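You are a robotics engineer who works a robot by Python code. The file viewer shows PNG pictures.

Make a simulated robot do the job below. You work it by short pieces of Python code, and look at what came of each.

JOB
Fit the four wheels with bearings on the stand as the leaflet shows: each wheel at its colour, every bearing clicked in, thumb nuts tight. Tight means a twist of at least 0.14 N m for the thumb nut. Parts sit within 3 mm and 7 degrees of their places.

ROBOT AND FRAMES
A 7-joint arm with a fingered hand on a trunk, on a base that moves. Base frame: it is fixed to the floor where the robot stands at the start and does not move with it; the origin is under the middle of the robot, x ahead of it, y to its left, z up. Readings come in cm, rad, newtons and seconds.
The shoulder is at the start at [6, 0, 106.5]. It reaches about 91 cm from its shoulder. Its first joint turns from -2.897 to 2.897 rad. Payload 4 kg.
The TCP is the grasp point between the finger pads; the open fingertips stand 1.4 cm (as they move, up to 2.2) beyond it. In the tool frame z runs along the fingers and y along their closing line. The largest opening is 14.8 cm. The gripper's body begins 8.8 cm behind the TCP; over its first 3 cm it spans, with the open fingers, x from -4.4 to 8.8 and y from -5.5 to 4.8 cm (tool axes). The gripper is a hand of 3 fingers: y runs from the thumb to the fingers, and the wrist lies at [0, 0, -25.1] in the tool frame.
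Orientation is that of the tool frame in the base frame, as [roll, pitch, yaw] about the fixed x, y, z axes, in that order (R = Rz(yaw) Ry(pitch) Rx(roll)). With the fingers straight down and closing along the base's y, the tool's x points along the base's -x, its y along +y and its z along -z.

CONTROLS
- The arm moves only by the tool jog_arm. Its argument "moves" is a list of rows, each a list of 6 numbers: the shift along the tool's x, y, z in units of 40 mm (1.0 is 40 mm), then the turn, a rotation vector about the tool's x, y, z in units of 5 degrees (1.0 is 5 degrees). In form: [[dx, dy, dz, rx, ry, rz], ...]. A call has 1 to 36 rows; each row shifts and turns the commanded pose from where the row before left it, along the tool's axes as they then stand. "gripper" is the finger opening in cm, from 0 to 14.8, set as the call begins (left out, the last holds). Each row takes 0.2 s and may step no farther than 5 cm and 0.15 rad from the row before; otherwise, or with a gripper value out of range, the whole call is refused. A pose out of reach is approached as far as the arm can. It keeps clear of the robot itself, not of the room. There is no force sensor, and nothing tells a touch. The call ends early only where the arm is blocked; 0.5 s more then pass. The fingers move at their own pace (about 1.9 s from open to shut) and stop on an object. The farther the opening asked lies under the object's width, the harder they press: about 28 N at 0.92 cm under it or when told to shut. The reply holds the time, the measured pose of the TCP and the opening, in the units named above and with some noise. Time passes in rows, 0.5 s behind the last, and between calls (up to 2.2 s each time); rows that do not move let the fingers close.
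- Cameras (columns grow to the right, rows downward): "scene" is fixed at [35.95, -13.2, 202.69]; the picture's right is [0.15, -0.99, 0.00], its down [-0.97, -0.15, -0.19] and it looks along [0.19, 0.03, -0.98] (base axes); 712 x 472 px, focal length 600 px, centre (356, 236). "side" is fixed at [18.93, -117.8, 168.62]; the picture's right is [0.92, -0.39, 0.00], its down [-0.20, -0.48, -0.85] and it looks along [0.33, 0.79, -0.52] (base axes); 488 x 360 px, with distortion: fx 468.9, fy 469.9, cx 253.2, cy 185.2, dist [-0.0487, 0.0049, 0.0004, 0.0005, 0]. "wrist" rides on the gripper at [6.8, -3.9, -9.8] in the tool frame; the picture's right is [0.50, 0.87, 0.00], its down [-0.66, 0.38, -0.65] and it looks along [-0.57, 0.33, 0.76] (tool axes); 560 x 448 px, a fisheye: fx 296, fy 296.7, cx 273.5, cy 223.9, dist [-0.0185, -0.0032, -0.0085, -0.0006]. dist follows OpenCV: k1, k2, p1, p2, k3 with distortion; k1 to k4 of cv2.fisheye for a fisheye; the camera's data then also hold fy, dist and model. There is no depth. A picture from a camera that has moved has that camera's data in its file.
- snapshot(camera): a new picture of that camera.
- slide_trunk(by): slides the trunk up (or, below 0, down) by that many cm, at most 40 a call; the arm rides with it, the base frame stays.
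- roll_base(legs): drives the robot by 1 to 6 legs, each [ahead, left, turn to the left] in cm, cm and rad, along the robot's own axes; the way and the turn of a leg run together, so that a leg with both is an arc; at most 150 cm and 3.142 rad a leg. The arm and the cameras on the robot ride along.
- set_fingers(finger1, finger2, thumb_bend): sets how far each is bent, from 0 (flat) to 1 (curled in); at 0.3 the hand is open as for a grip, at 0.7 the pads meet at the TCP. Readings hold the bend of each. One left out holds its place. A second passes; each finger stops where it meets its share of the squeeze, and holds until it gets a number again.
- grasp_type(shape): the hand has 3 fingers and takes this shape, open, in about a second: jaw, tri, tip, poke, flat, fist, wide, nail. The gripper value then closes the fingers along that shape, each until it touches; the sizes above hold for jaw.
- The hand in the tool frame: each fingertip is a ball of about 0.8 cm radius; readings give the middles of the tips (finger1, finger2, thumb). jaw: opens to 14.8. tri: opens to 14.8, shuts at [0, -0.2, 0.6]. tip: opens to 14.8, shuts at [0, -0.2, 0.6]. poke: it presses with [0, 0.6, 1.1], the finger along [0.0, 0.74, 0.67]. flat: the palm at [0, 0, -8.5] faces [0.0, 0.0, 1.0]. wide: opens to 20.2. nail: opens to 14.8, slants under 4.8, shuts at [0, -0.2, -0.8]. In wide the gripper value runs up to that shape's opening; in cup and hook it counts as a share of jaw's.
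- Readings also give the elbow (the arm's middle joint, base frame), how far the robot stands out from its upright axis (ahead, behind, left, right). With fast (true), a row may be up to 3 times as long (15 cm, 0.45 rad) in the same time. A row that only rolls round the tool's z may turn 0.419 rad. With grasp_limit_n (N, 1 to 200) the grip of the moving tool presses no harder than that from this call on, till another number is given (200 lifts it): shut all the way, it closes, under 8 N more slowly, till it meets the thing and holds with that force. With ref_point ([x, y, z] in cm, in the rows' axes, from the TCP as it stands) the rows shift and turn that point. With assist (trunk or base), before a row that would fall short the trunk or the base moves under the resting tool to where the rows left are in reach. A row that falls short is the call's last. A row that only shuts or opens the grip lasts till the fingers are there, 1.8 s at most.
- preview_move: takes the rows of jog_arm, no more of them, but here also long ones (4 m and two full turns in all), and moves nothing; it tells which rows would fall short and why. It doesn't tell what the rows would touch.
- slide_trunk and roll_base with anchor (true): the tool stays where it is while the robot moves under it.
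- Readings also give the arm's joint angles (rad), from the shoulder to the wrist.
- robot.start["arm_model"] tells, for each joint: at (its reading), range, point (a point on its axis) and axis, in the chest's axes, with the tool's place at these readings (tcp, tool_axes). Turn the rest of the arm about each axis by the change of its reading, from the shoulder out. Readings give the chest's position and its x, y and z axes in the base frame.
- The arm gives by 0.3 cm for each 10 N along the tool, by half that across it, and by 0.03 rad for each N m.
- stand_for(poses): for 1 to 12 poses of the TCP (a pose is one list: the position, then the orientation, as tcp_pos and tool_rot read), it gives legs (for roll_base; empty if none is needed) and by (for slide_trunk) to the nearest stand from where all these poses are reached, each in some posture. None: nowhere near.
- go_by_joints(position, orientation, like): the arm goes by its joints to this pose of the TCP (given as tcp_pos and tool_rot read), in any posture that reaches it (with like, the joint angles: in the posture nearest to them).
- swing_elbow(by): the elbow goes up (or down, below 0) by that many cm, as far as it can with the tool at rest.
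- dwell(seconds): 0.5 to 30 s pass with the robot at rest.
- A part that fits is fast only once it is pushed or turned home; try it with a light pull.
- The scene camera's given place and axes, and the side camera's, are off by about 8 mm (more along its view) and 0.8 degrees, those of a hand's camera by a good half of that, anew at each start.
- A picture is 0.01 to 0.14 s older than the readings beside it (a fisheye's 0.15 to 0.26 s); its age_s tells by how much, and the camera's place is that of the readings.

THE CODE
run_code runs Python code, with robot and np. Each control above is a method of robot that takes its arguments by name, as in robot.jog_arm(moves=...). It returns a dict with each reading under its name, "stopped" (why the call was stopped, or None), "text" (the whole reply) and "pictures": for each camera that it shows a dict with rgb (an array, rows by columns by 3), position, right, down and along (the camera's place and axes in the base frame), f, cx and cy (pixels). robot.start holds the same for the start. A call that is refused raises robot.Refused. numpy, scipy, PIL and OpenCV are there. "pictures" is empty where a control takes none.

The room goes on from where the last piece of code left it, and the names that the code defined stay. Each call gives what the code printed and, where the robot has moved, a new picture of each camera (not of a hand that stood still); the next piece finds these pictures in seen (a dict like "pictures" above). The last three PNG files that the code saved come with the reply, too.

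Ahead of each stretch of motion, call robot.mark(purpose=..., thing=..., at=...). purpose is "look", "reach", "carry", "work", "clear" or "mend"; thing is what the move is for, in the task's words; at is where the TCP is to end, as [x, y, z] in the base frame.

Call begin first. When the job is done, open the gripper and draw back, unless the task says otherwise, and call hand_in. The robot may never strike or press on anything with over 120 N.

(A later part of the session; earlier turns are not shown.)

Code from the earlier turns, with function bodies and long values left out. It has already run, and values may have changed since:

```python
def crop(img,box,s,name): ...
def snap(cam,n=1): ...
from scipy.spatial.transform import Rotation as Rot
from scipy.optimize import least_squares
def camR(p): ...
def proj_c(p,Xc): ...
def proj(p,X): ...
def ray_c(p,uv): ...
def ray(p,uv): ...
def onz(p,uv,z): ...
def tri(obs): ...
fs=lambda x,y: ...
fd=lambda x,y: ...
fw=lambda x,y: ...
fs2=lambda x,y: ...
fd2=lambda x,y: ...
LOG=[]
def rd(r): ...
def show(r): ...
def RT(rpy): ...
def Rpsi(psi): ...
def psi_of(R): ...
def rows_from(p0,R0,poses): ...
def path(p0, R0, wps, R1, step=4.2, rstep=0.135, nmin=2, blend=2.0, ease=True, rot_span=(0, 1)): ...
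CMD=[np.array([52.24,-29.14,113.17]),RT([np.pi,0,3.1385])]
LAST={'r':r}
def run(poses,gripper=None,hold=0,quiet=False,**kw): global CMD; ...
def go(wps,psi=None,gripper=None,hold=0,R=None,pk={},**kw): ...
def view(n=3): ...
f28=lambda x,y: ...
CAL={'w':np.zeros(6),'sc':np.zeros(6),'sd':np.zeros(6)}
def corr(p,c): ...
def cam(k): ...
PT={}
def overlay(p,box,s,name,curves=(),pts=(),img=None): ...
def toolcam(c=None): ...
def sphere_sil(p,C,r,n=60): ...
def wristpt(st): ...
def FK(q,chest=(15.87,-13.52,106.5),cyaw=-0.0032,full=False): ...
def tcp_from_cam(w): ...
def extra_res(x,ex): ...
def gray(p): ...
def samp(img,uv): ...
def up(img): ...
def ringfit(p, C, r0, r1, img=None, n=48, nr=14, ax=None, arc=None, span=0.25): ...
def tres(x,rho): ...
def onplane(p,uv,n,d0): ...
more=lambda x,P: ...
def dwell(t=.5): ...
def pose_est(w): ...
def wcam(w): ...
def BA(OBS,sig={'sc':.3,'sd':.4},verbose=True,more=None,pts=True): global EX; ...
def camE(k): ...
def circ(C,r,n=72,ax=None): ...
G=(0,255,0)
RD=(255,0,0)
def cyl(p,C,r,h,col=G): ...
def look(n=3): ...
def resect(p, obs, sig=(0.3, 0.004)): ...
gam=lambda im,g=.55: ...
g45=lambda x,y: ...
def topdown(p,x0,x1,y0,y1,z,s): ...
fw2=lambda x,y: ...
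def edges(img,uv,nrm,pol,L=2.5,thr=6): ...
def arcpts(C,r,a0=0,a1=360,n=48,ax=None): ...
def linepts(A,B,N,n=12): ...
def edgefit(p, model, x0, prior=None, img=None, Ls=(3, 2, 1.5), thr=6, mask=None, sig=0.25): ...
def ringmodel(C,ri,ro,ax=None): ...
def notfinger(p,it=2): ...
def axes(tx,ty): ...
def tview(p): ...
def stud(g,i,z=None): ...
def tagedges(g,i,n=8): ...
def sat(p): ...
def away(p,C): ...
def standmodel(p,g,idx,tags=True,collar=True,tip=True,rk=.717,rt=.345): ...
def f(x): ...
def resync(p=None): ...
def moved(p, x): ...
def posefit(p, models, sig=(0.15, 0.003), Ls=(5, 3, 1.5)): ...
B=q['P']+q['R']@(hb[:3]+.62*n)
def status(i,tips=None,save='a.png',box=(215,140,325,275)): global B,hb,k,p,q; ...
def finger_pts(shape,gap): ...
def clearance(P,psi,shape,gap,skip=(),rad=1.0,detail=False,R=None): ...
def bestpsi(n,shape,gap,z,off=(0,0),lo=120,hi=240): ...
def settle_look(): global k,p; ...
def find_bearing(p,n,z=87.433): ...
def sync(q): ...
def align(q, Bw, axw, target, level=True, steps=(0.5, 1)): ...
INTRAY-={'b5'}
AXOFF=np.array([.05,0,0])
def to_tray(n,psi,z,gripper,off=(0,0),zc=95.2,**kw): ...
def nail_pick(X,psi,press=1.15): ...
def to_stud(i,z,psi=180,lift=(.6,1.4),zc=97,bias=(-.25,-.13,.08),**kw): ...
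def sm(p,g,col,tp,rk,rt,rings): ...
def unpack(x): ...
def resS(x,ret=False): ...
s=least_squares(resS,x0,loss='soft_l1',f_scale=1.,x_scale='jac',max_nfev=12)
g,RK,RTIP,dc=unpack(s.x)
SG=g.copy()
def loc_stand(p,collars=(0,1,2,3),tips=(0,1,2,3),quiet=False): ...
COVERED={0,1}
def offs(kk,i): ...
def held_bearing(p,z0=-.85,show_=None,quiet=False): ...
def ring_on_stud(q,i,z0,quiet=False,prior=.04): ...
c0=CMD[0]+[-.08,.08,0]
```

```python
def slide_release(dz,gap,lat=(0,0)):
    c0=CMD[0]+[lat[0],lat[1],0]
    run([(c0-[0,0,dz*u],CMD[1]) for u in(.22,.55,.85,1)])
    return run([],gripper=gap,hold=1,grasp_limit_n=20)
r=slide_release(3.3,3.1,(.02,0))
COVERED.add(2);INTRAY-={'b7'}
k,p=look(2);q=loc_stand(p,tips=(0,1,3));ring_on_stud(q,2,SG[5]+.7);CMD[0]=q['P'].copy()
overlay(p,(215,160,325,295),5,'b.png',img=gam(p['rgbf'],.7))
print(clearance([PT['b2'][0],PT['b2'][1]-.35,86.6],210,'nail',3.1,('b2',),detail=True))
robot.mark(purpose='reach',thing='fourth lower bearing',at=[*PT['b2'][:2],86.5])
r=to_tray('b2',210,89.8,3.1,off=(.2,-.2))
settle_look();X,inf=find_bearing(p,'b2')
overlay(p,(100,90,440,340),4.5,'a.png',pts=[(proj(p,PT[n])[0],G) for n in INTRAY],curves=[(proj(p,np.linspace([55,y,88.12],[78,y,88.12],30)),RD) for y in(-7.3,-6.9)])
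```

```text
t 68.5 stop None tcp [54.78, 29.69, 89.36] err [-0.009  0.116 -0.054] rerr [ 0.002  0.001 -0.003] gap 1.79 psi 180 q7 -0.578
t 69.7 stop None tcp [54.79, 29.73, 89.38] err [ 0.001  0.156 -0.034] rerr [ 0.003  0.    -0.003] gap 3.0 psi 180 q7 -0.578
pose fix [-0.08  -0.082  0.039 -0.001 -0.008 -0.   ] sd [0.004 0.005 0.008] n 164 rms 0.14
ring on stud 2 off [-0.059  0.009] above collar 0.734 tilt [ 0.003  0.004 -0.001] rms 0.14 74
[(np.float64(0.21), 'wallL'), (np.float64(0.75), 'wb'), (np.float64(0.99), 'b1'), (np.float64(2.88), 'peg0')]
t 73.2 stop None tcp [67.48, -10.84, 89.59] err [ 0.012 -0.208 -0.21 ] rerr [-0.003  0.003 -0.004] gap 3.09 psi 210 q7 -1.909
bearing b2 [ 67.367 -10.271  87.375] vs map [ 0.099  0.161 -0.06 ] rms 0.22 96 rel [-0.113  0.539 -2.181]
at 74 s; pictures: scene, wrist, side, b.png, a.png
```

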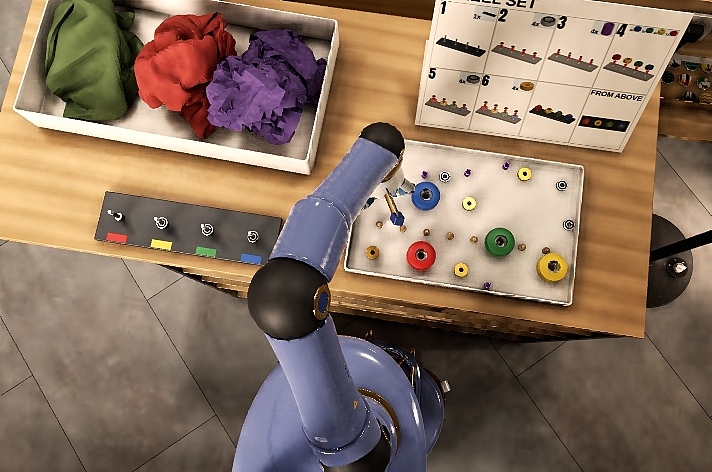

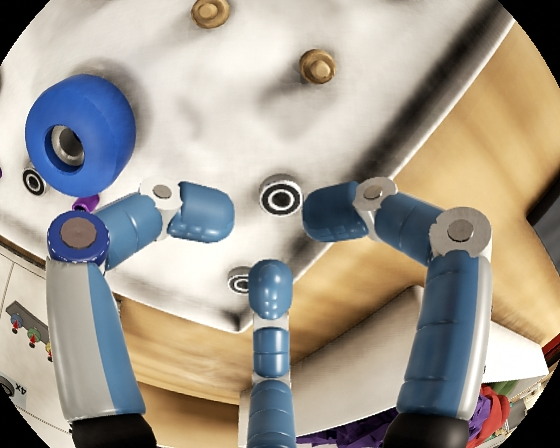

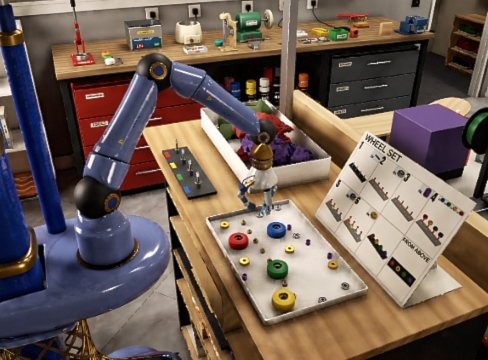

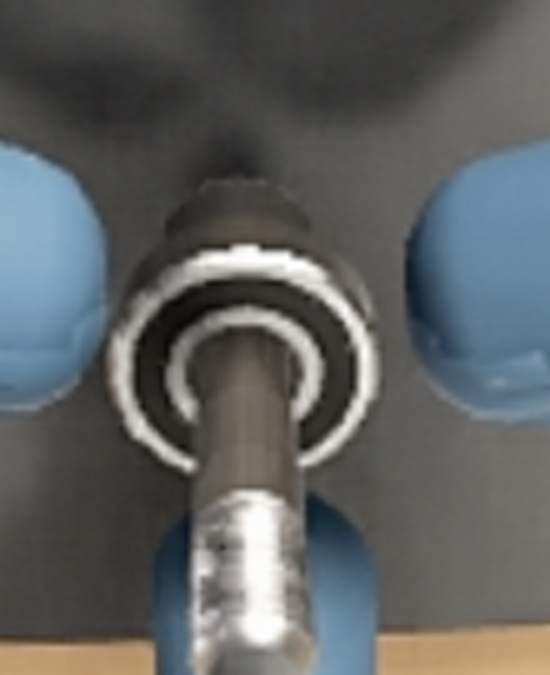

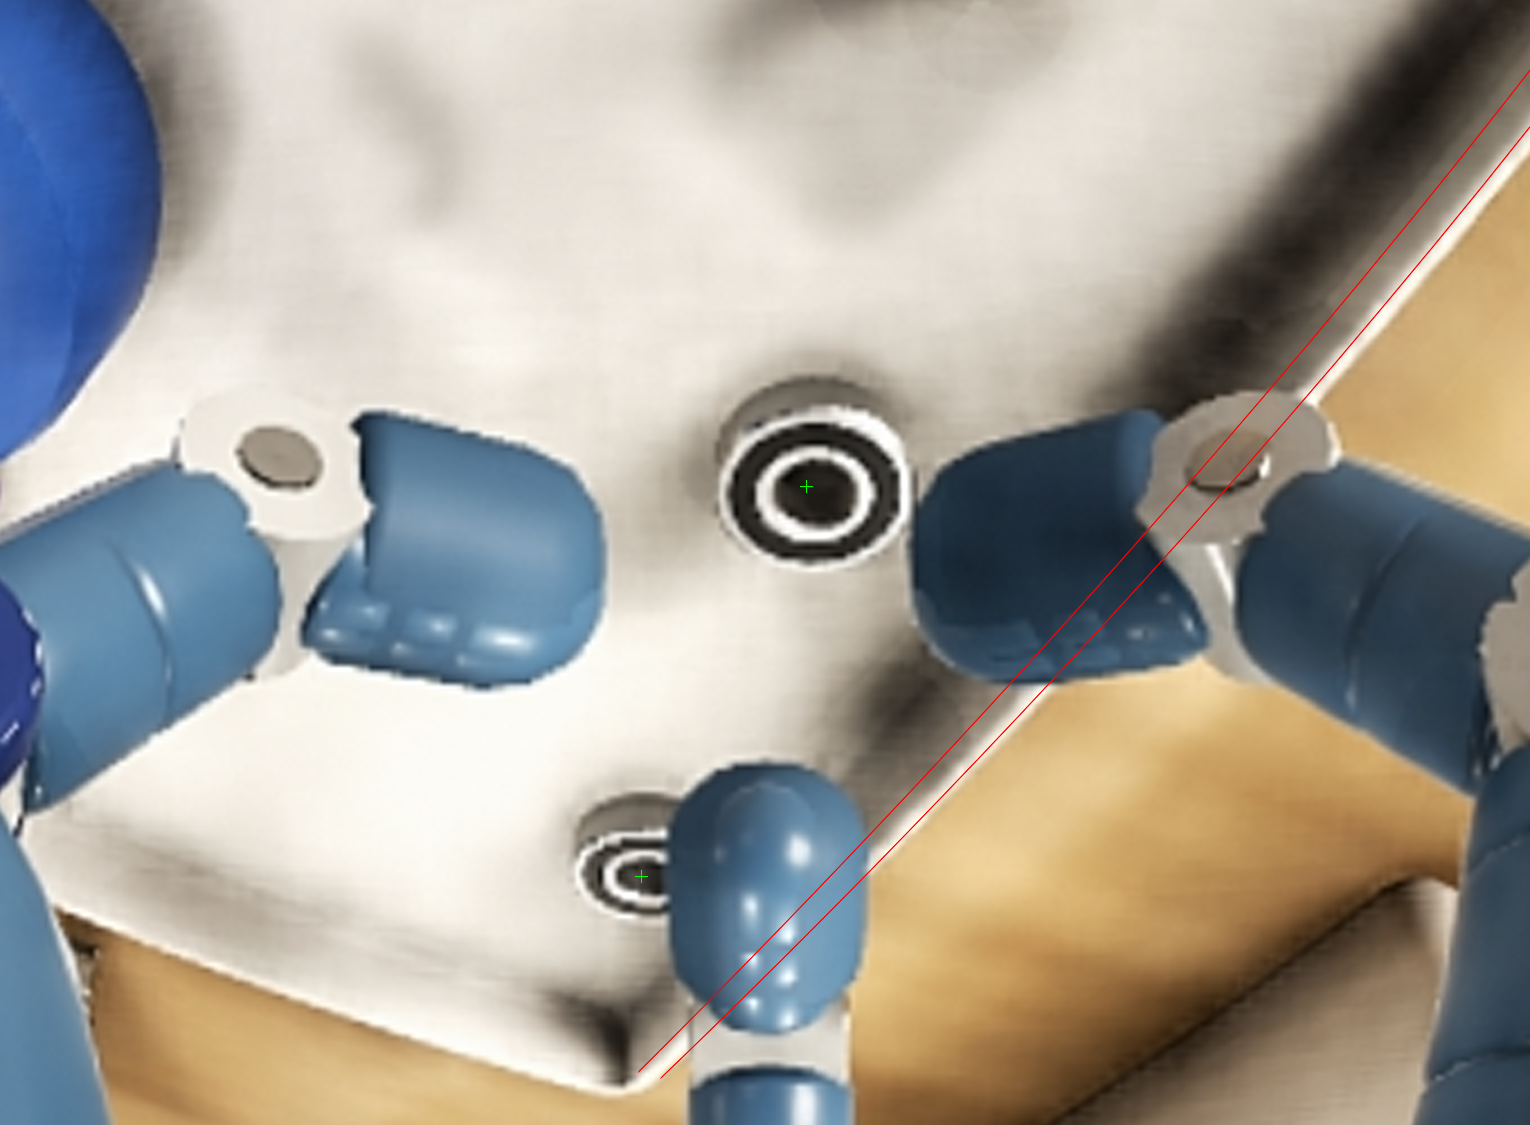

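```python
CMD[0]=p['P'].copy()
def nail_pick(X,psi,press=1.08,lim=4):
    c0=CMD[0].copy();t=np.r_[X[:2],X[2]-press];R=Rpsi(psi);dz=t[2]-c0[2]
    run([(np.r_[t[:2],c0[2]+dz*u],R) for u in(.4,.75,.93,1)])
    r=run([],gripper=0,hold=1,grasp_limit_n=lim)
    r=dwell();print('gap',r['finger_gap'])
    if r['finger_gap']>2.12: r=dwell();print('gap',r['finger_gap'])
    return r
r=nail_pick(X+[0,-.2,0],210)
k,p=look();hb=held_bearing(p);print(r['fingertips'],p['P'])
overlay(p,(190,170,350,300),8,'a.png',img=gam(p['rgbf'],.7))
```

```text
t 74.9 stop None tcp [67.29, -10.22, 86.31] err [-0.077  0.251  0.015] rerr [-0.003  0.003 -0.004] gap 3.16 psi 210 q7 -1.925
t 75.6 stop None tcp [67.3, -10.2, 86.34] err [-0.067  0.271  0.045] rerr [-0.003  0.002 -0.004] gap 2.1 psi 210 q7 -1.925
gap 2.02
held [ 0.029 -0.083 -0.917  0.005  0.008 -0.   ] sd [0.039 0.022 0.047 0.009 0.009 0.002] rms 0.14 76
[[1.33, 0.81, -0.92], [-1.49, 0.9, -0.91], [0.03, -1.76, -0.92]] [ 67.322 -10.245  86.306]
at 76 s; pictures: scene, wrist, side, a.png
```

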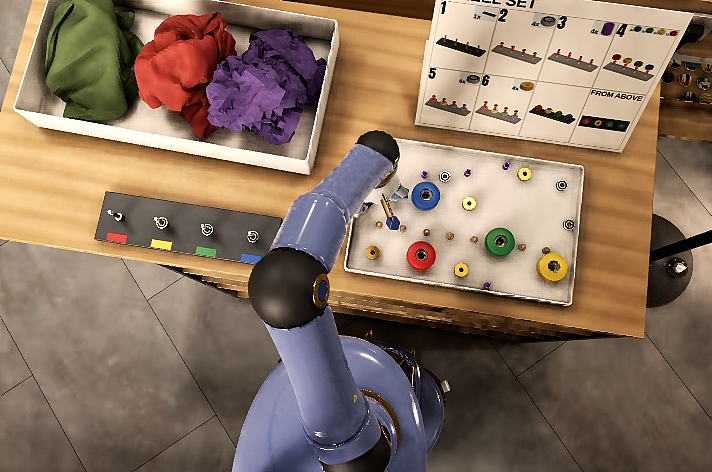

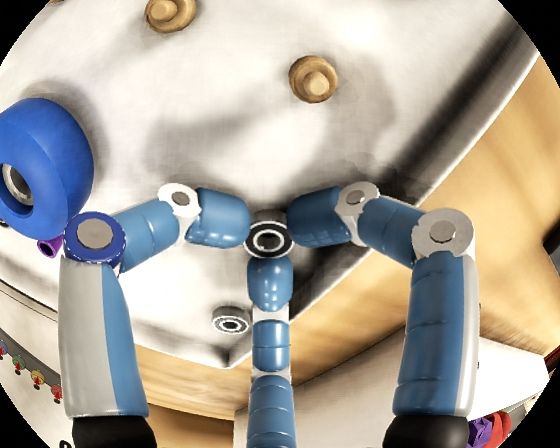

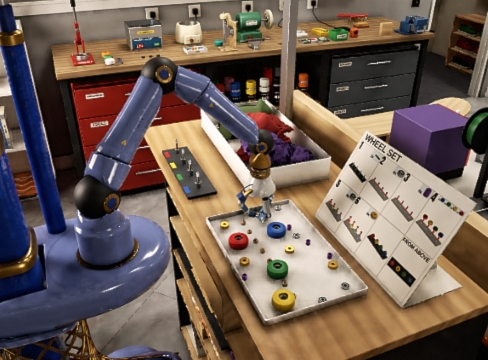

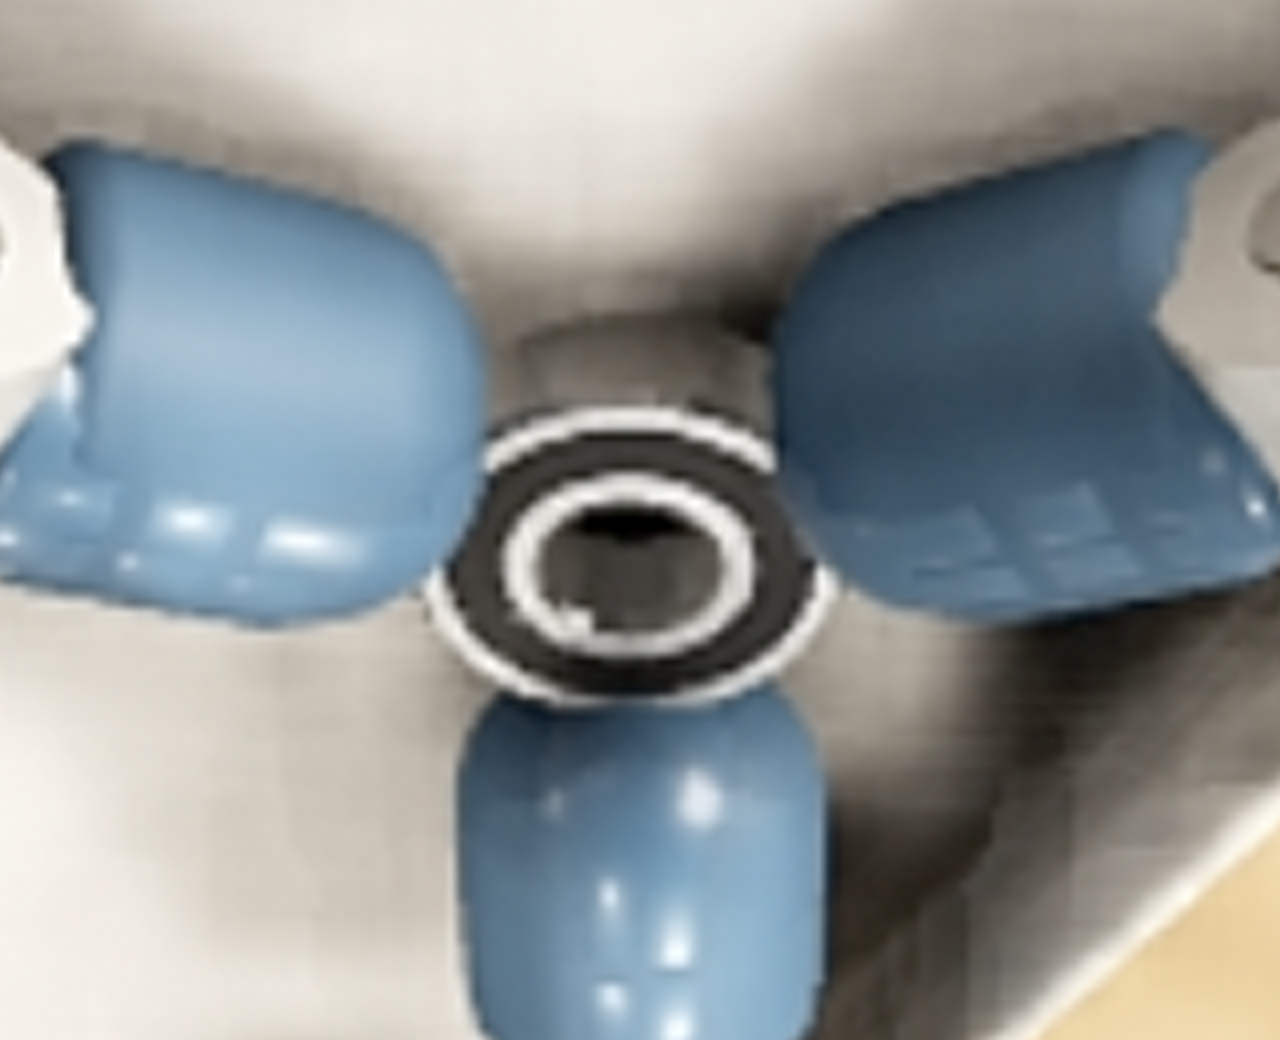

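```python
INTRAY-={'b2'}
robot.mark(purpose='carry',thing='fourth lower bearing',at=list(stud(SG,3,89.3)))
CMD[0]+=[0,.15,0]
r=to_stud(3,94.05,lift=(.4,1.0,1.8),bias=(-.15,0,.0))
dwell();status(3,tips=(0,1,2))
```

```text
t 80.5 stop None tcp [54.73, 38.56, 94.36] err [0.084 0.273 0.31 ] rerr [ 0.001  0.003 -0.003] gap 1.84 psi 180 q7 -0.286
pose fix [-0.037 -0.202 -0.064  0.     0.     0.   ] sd [0.01  0.007 0.017] n 174 rms 0.17
held [-0.08  -0.202 -0.702 -0.153  0.238 -0.001] sd [0.073 0.043 0.088 0.011 0.011 0.003] rms 0.13 57
P [54.651 38.348 94.26 ] P-CMD [0.005 0.061 0.21 ] bottom off [-0.206  0.001  0.879] top off [-0.125 -0.154  1.474] axis [-0.129  0.25  -0.96 ]
at 81 s; pictures: scene, wrist, side, a.png
```

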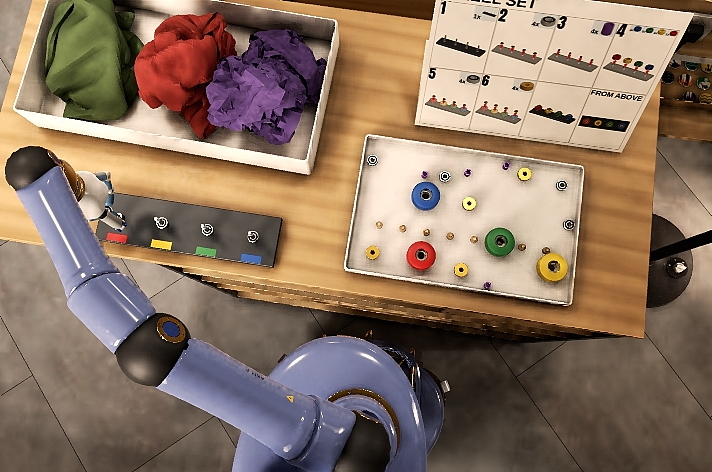

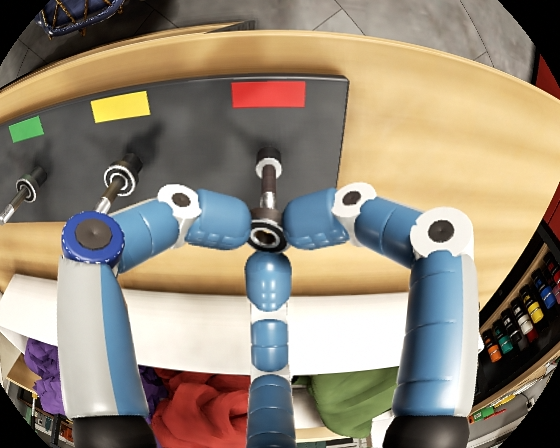

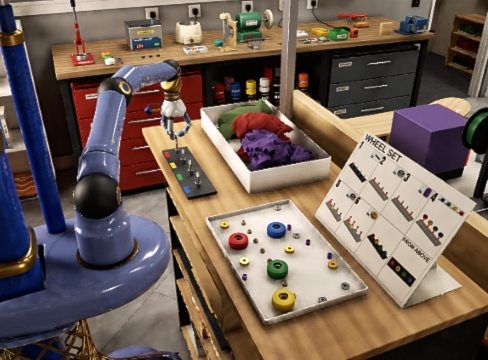

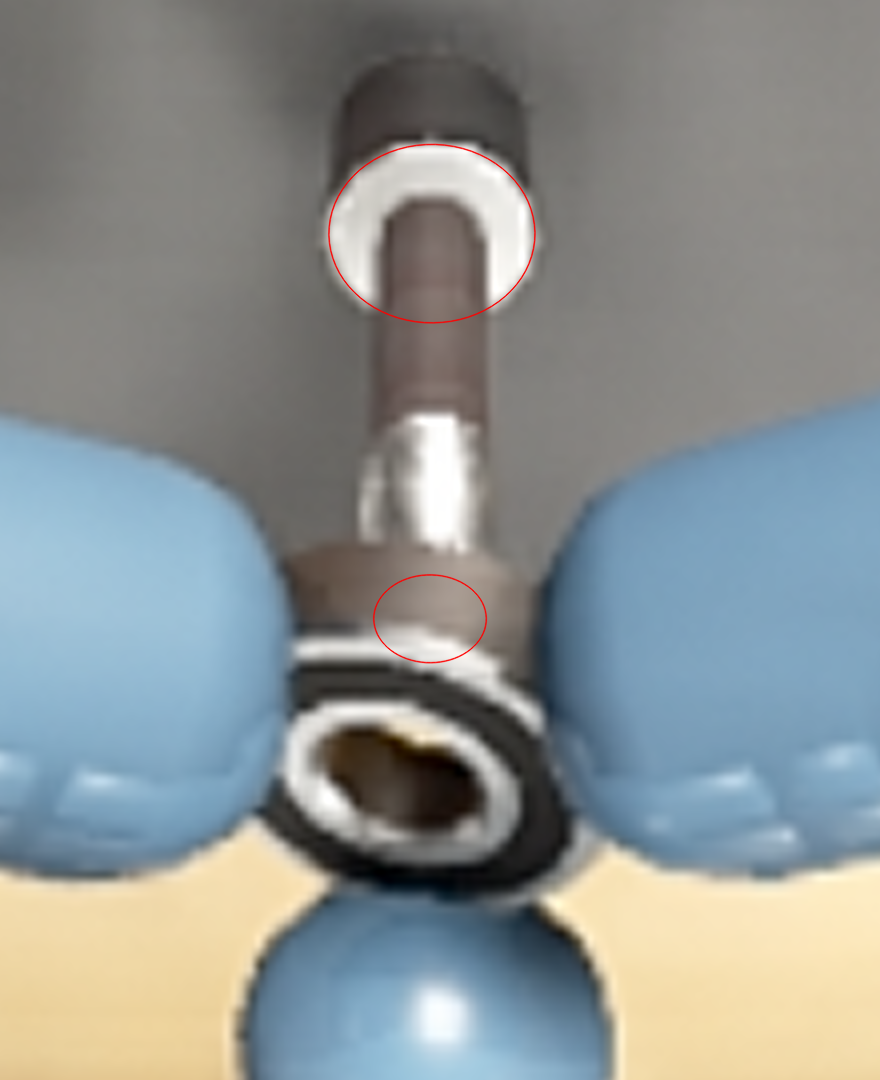

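```python
def align(q,Bw,axw,target,frac=1,steps=(.5,1),dry=False):
    w=np.cross(axw,[0,0,-1]);w=w/max(np.linalg.norm(w),1e-9)*np.arcsin(min(1,np.linalg.norm(w)))*frac;Rd=Rot.from_rotvec(w).as_matrix()
    Pn=target+Rd@(q['P']-Bw);d=Pn-q['P'];c0=CMD[0].copy();R0=CMD[1].copy()
    ps=[(c0+d*u,Rot.from_rotvec(w*u).as_matrix()@R0) for u in steps]
    if dry: return robot.preview_move(moves=rows_from(*CMD,ps+[(ps[-1][0]-[0,0,4],ps[-1][1])]))['text']
    return run(ps)
CMD[0]=q['P'].copy();ax,n=axes(hb[3],hb[4])
for fr in(1,.7): print(fr,align(q,B,q['R']@n,stud(SG,3,SG[6]+.4)+AXOFF,frac=fr,steps=(.35,.7,1),dry=True))
r=align(q,B,q['R']@n,stud(SG,3,SG[6]+.4)+AXOFF,frac=.7,steps=(.5,1))
dwell();status(3,tips=(0,1,2))
```

```text
1 every row is in reach
fingertips at the last pose, as now bent (base frame): [[54.0, 39.8, 90.2], [56.5, 38.5, 90.9], [54.0, 37.1, 90.9]]
0.7 every row is in reach
fingertips at the last pose, as now bent (base frame): [[54.0, 39.8, 90.4], [56.5, 38.4, 90.8], [54.0, 37.0, 90.8]]
t 81.8 stop None tcp [54.8, 38.45, 93.79] err [-0.117  0.121  0.008] rerr [ 0.003 -0.001 -0.002] gap 1.75 psi 180 q7 -0.159
pose fix [ 0.007 -0.207 -0.007 -0.     0.     0.001] sd [0.01  0.005 0.017] n 189 rms 0.15
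held [-0.057 -0.232 -0.727 -0.176  0.246 -0.006] sd [0.087 0.052 0.105 0.012 0.013 0.003] rms 0.18 52
P [54.841 38.277 93.757] P-CMD [-0.076 -0.051 -0.025] bottom off [-0.06  -0.048  0.4  ] top off [-0.04  -0.11   1.017] axis [-0.033  0.101 -0.994]
at 82 s; pictures: scene, wrist, side, a.png
```

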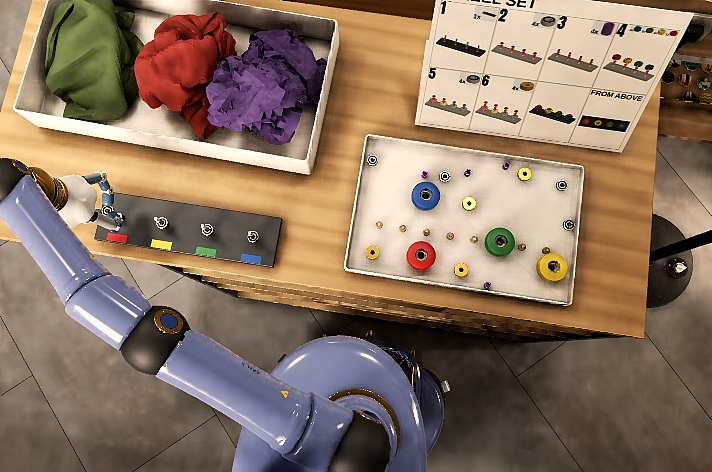

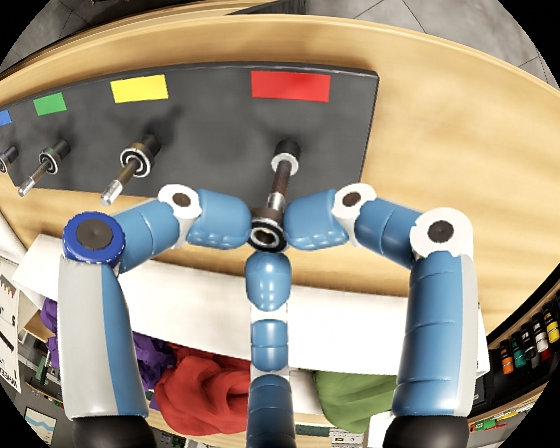

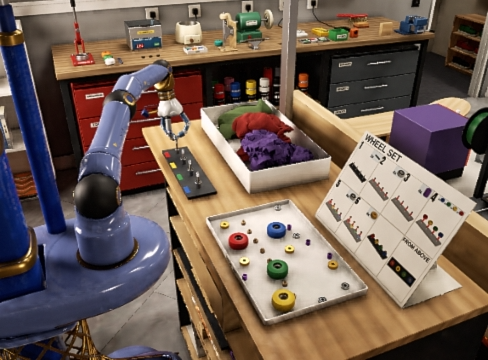

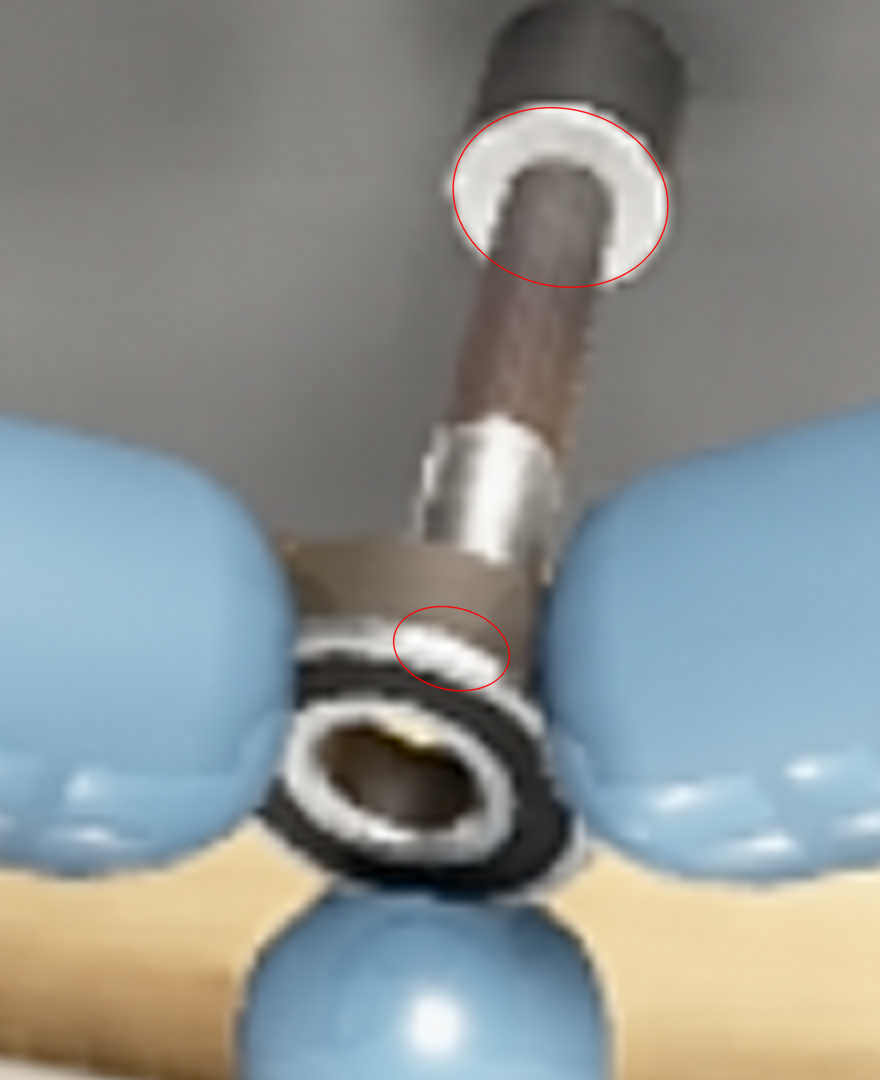

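```python
c0=CMD[0]+[.085,.065,0]
r=run([(c0-[0,0,z],CMD[1]) for z in(.15,.45,.8,1.15)])
dwell();status(3,tips=(0,1,2))
```

```text
t 83.5 stop None tcp [54.99, 38.4, 92.91] err [-0.012  0.006  0.278] rerr [ 0.005 -0.001 -0.001] gap 1.81 psi 180 q7 -0.164
pose fix [ 0.007 -0.249 -0.047  0.     0.     0.002] sd [0.009 0.005 0.015] n 174 rms 0.17
held [ 0.034 -0.03  -1.292 -0.847  0.186  0.026] sd [0.412 0.228 0.529 0.054 0.037 0.009] rms 0.47 29
P [54.984 38.234 92.794] P-CMD [-0.018 -0.16   0.162] bottom off [0.258 0.535 0.114] top off [0.075 0.158 0.571] axis [ 0.295  0.607 -0.738]
at 84 s; pictures: scene, wrist, side, a.png
```

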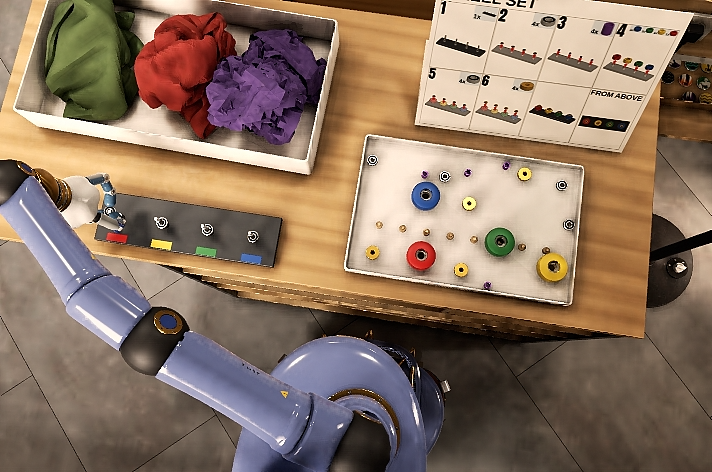

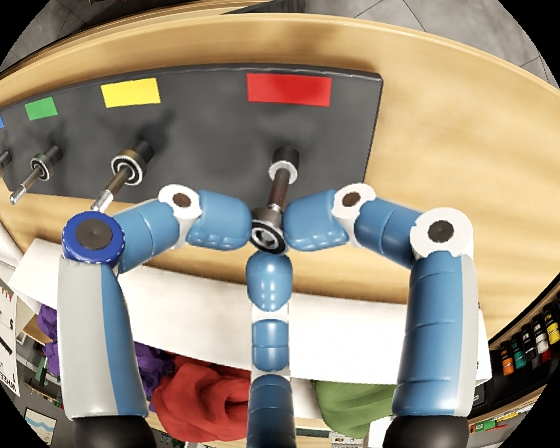

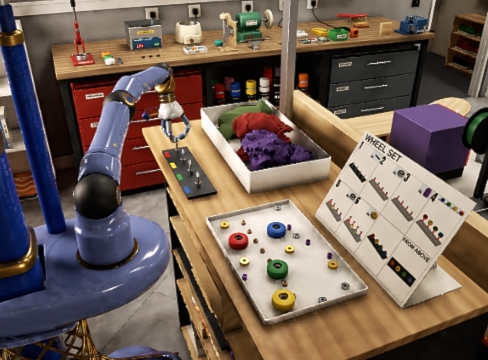

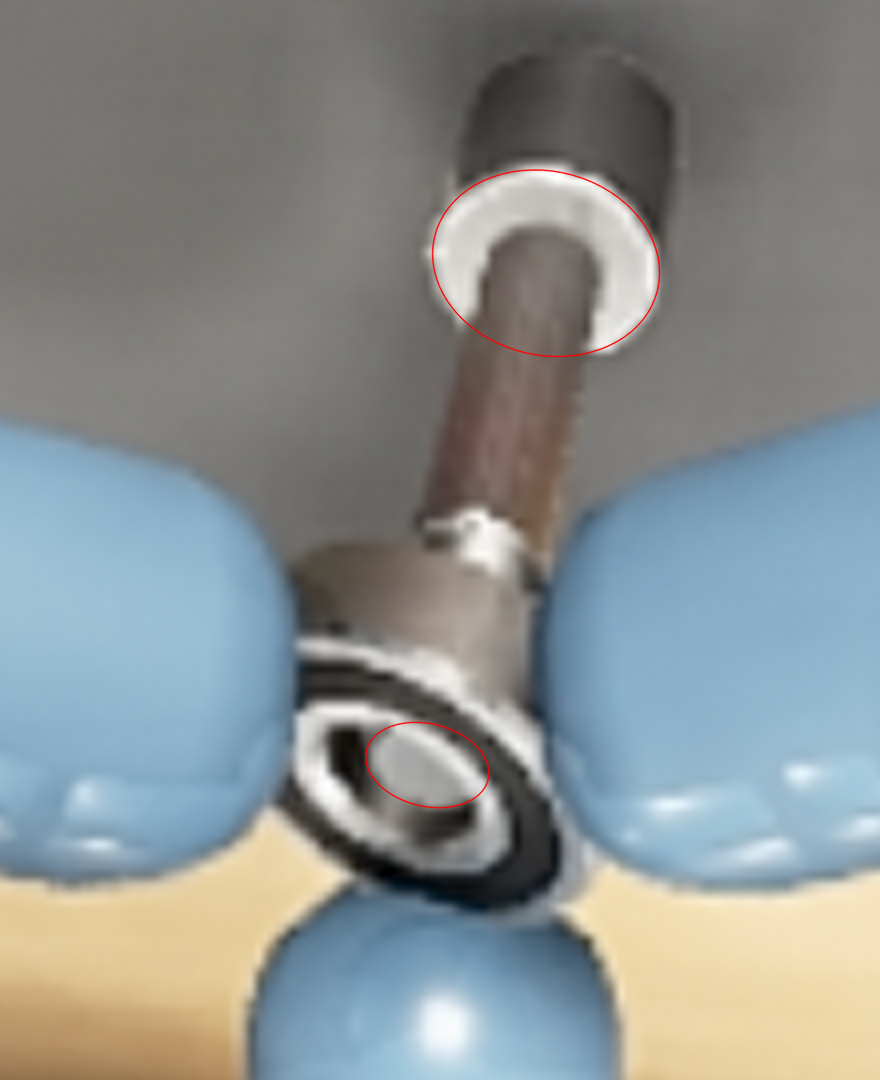

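```python
def ring_from_pts(p,inner,outer,x0):
    q=tview(p)
    def f(x):
        ax,n=axes(x[3],x[4]);out=[]
        for uv,r_ in((inner,.617),(outer,.918)):
            d=ray(q,uv);o=q['position'];X=o+d*(((x[:3]-o)@n)/(d@n))[:,None];out.append((np.linalg.norm(X-x[:3],axis=1)-r_)/.02)
        return np.concatenate(out+[[(x[2]+.8)/.3]])
    return least_squares(f,x0).x
g8=lambda P:[(215+x/8-.5,140+y/8-.5) for x,y in P]
x=ring_from_pts(p,g8([(296,735),(320,702),(380,704),(450,740),(500,800),(510,850),(470,872),(400,860),(325,805)]),g8([(300,657),(370,662),(450,700),(520,765),(560,850),(545,900),(490,912),(400,885),(310,830)]),[0,-.1,-.8,-.4,.3]);print(x)
qt=tview(p)
x,inf=edgefit(qt,lambda x:ringmodel(x[:3],.617,.918,axes(x[3],x[4])[0]),x,prior=lambda x:[(x[2]+.8)/.2],mask=notfinger(p),Ls=(2,1.5));print(x,inf['sd'],inf['rms'])
ax,n=axes(x[3],x[4]);T_=q['P']+q['R']@x[:3]-stud(SG,3,SG[6]);A_=q['R']@n;print('top',T_,'axis',A_,np.degrees(np.arccos(-A_[2])),'bottom',T_+.7*A_)
overlay(qt,(235,200,305,270),12,'a.png',img=gam(p['rgbf'],.7),curves=[(proj(qt,circ(x[:3],r_,ax=ax)),G) for r_ in(.617,.918)]+[(proj(qt,circ(x[:3]+.66*n,r_,ax=ax)),RD) for r_ in(.43,1.1)])
```

```text
[-0.119 -0.169 -0.667 -0.348  0.39 ]
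[-0.112 -0.196 -0.702 -0.323  0.367] [0.07  0.042 0.083 0.01  0.009] 0.14505170100829315
top [ 0.171 -0.156  0.034] axis [-0.065  0.287 -0.956] 17.099011548805905 bottom [ 0.125  0.044 -0.635]
at 84 s; pictures: a.png
```

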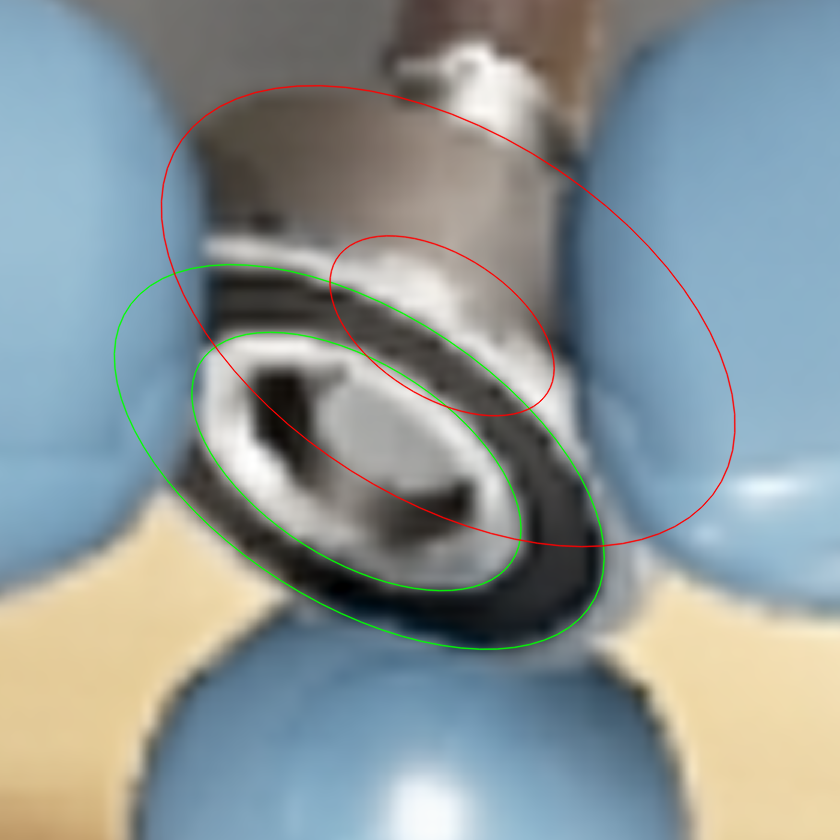

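```python
r=run([(CMD[0]+[0,.08,.12],CMD[1])],gripper=2.9,grasp_limit_n=20)
dwell();k,p=look();q=loc_stand(p,collars=(),tips=(0,1,2,3));print(q['P']-CMD[0])
ring_on_stud(q,3,SG[5]+.7)
overlay(p,(215,140,325,275),8,'a.png',img=gam(p['rgbf'],.7))
```

```text
t 84.6 stop None tcp [54.98, 38.44, 92.87] err [-0.022 -0.034  0.118] rerr [ 0.003 -0.    -0.002] gap 1.96 psi 180 q7 -0.162
pose fix [ 0.001 -0.255 -0.048  0.    -0.     0.002] sd [0.009 0.006 0.019] n 144 rms 0.17
[-0.017 -0.225  0.008]
ring on stud 3 off [0.012 0.   ] above collar 0.687 tilt [-0.001  0.005  0.003] rms 0.15 74
at 85 s; pictures: scene, wrist, side, a.png
```

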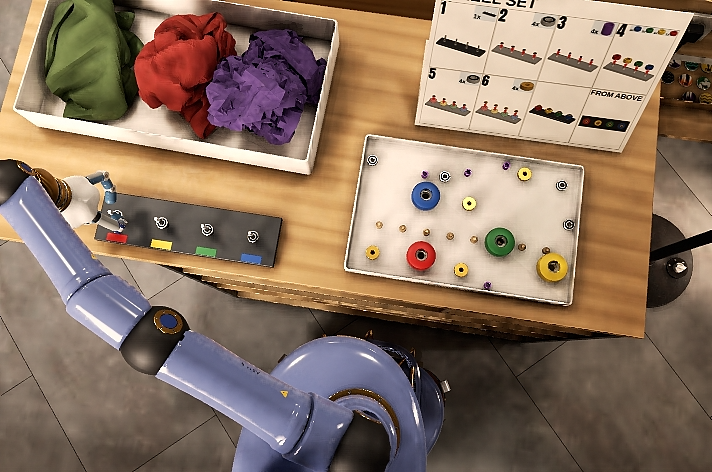

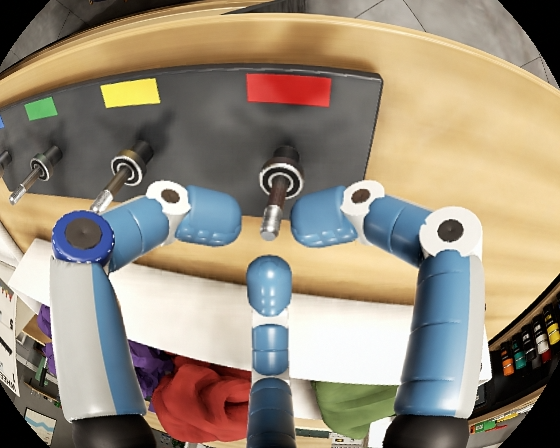

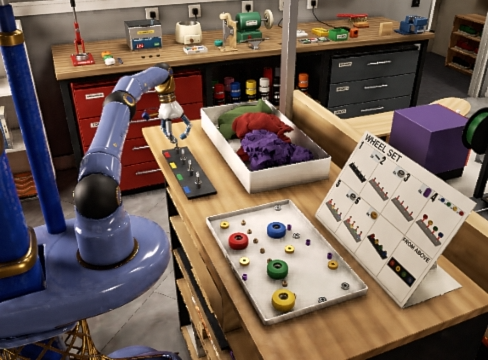

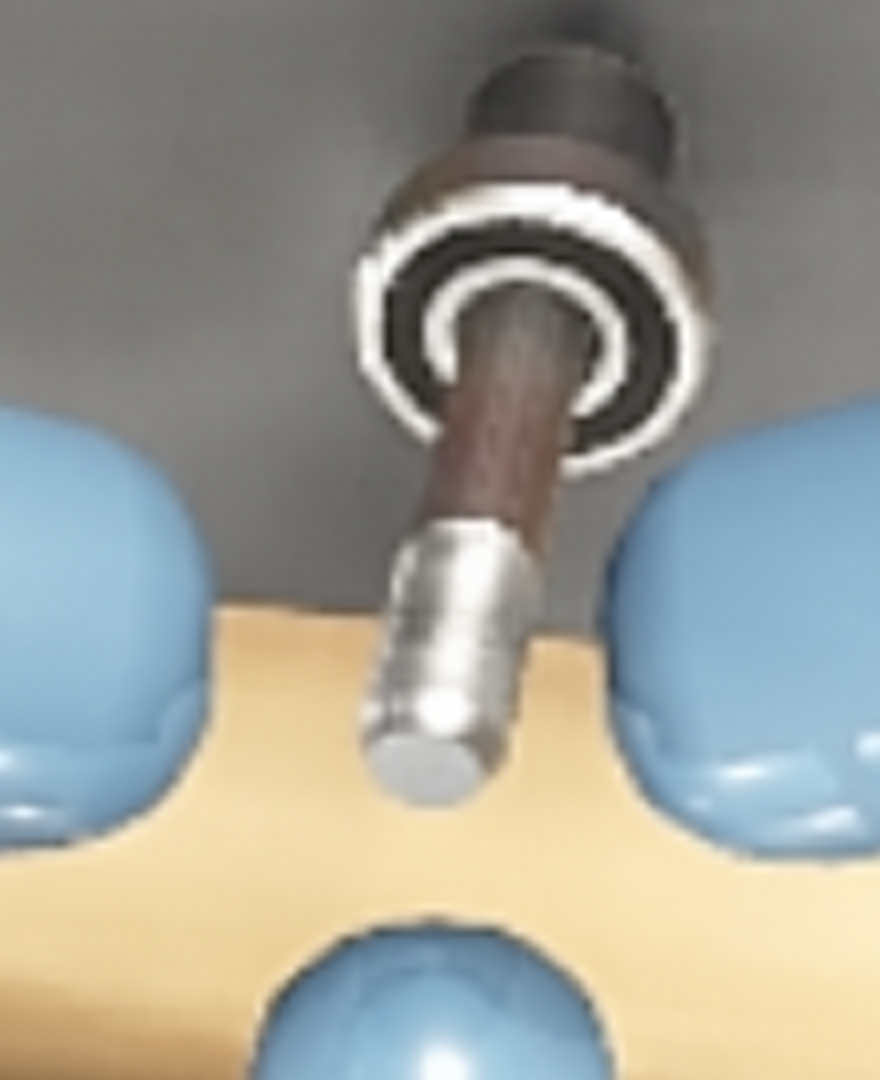

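```python
COVERED.add(3)
def purple(p):
    a=p['rgbf'];return 150*((np.minimum(a[...,0],a[...,2])-a[...,1])/(a.mean(2)+25))
SPR,SPI,SPH=.6,.43,1.42
def cylmodel(o,C,ax,n,r,h,ri=None,top=True,bottom=True,pol=-1,nn=14):
    # outline of a cylinder seen from o: top face at C, axis n pointing to the bottom
    e1,e2=ax;v=C-o;a=np.degrees(np.arctan2(v@e2,v@e1));dist=np.hypot(v@e1,v@e2);dl=np.degrees(np.arcsin(min(.95,r/dist)));m=[]
    for sg in(1,-1):
        t=np.radians(a+sg*(90+dl));N=np.cos(t)*e1+np.sin(t)*e2
        m.append((linepts(C+r*N+.12*h*n,C+r*N+.88*h*n,N,nn),pol))
    if top: m.append((arcpts(C,r,a-80,a+80,nn+4,ax),pol))
    if bottom: m.append((arcpts(C+h*n,r,a+115,a+245,nn+4,ax),pol))
    return m
def spacer_fit(q,X0,prior,down=(0,0,-1),free=False,x0=None):
    img=purple(q);o=q['position'];sg=np.sign(down[2])
    def model(x):
        ax,n=axes(x[3],x[4]);return cylmodel(o,x[:3],ax,n*sg,x[5] if free else SPR,x[6] if free else SPH)
    x,inf=edgefit(q,model,np.r_[X0,0,0,[SPR,SPH] if free else []] if x0 is None else x0,prior=prior,img=img,mask=q.get('mask'),Ls=(5,3,2,1.5),thr=5)
    return x,inf
for kk,n in(('w3','s3'),('w2','s2'),('w4','s1'),('w2','s3'),('w18','s2'),('w23','s3')):
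    q_=camE(kk);x,inf=spacer_fit(q_,PT[n],lambda x:[(x[2]-88.15)/.01,x[3]/.001,x[4]/.001],free=True);print(kk,n,x,'%.2f'%inf['rms'],inf['n'])
robot.mark(purpose='clear',thing='fourth lower bearing',at=[55.5,34,98])
CMD[0]=q['P'].copy()
r=go([CMD[0]+[0,0,3.5],[56,33,98.2]],190,pk=dict(rot_span=(.2,1)))
r=robot.grasp_type(shape='jaw');LOG.append(rd(r))
robot.mark(purpose='reach',thing='first spacer',at=[*PT['s2'][:2],88.3])
b=PT['s2']
r=go([[b[0]-4,b[1]+10,96],[b[0],b[1],94],[b[0],b[1],91.3]],200,gripper=2.0,pk=dict(blend=3))
settle_look()
x,inf=spacer_fit(p,PT['s2'],lambda x:[(x[2]-88.15)/.05,x[3]/.002,x[4]/.002]);print(x,inf['rms'],inf['n'],LAST['r']['finger_gap'])
overlay(p,(170,110,380,290),7,'a.png',pts=[(e,G) for e in inf['E']])
```

```text
w3 s3 [ 76.77  -35.564  88.15   -0.      0.      0.578   1.395] 0.10 64
w2 s2 [ 74.154 -28.209  88.15    0.     -0.      0.59    1.329] 0.31 64
w4 s1 [ 72.479 -19.948  88.15   -0.      0.      0.572   1.268] 0.10 64
w2 s3 [ 76.79  -35.611  88.15   -0.      0.      0.577   1.449] 0.16 64
w18 s2 [ 74.24  -28.14   88.15   -0.     -0.      0.591   1.35 ] 0.08 64
w23 s3 [ 76.316 -35.75   88.15    0.      0.      0.565   1.227] 0.12 64
t 86.3 stop None tcp [56.3, 33.06, 98.0] err [ 0.3   0.06 -0.2 ] rerr [ 0.006  0.005 -0.004] gap 2.79 psi 190 q7 -0.569
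t 91.2 stop None tcp [73.96, -28.16, 91.17] err [-0.24  0.06 -0.13] rerr [-0.001  0.006 -0.001] gap 2.04 psi 200 q7 -2.04
[ 74.531 -28.104  87.774   0.     -0.   ] 0.24814180469603894 64 2.04
at 92 s; pictures: scene, wrist, side, a.png
```

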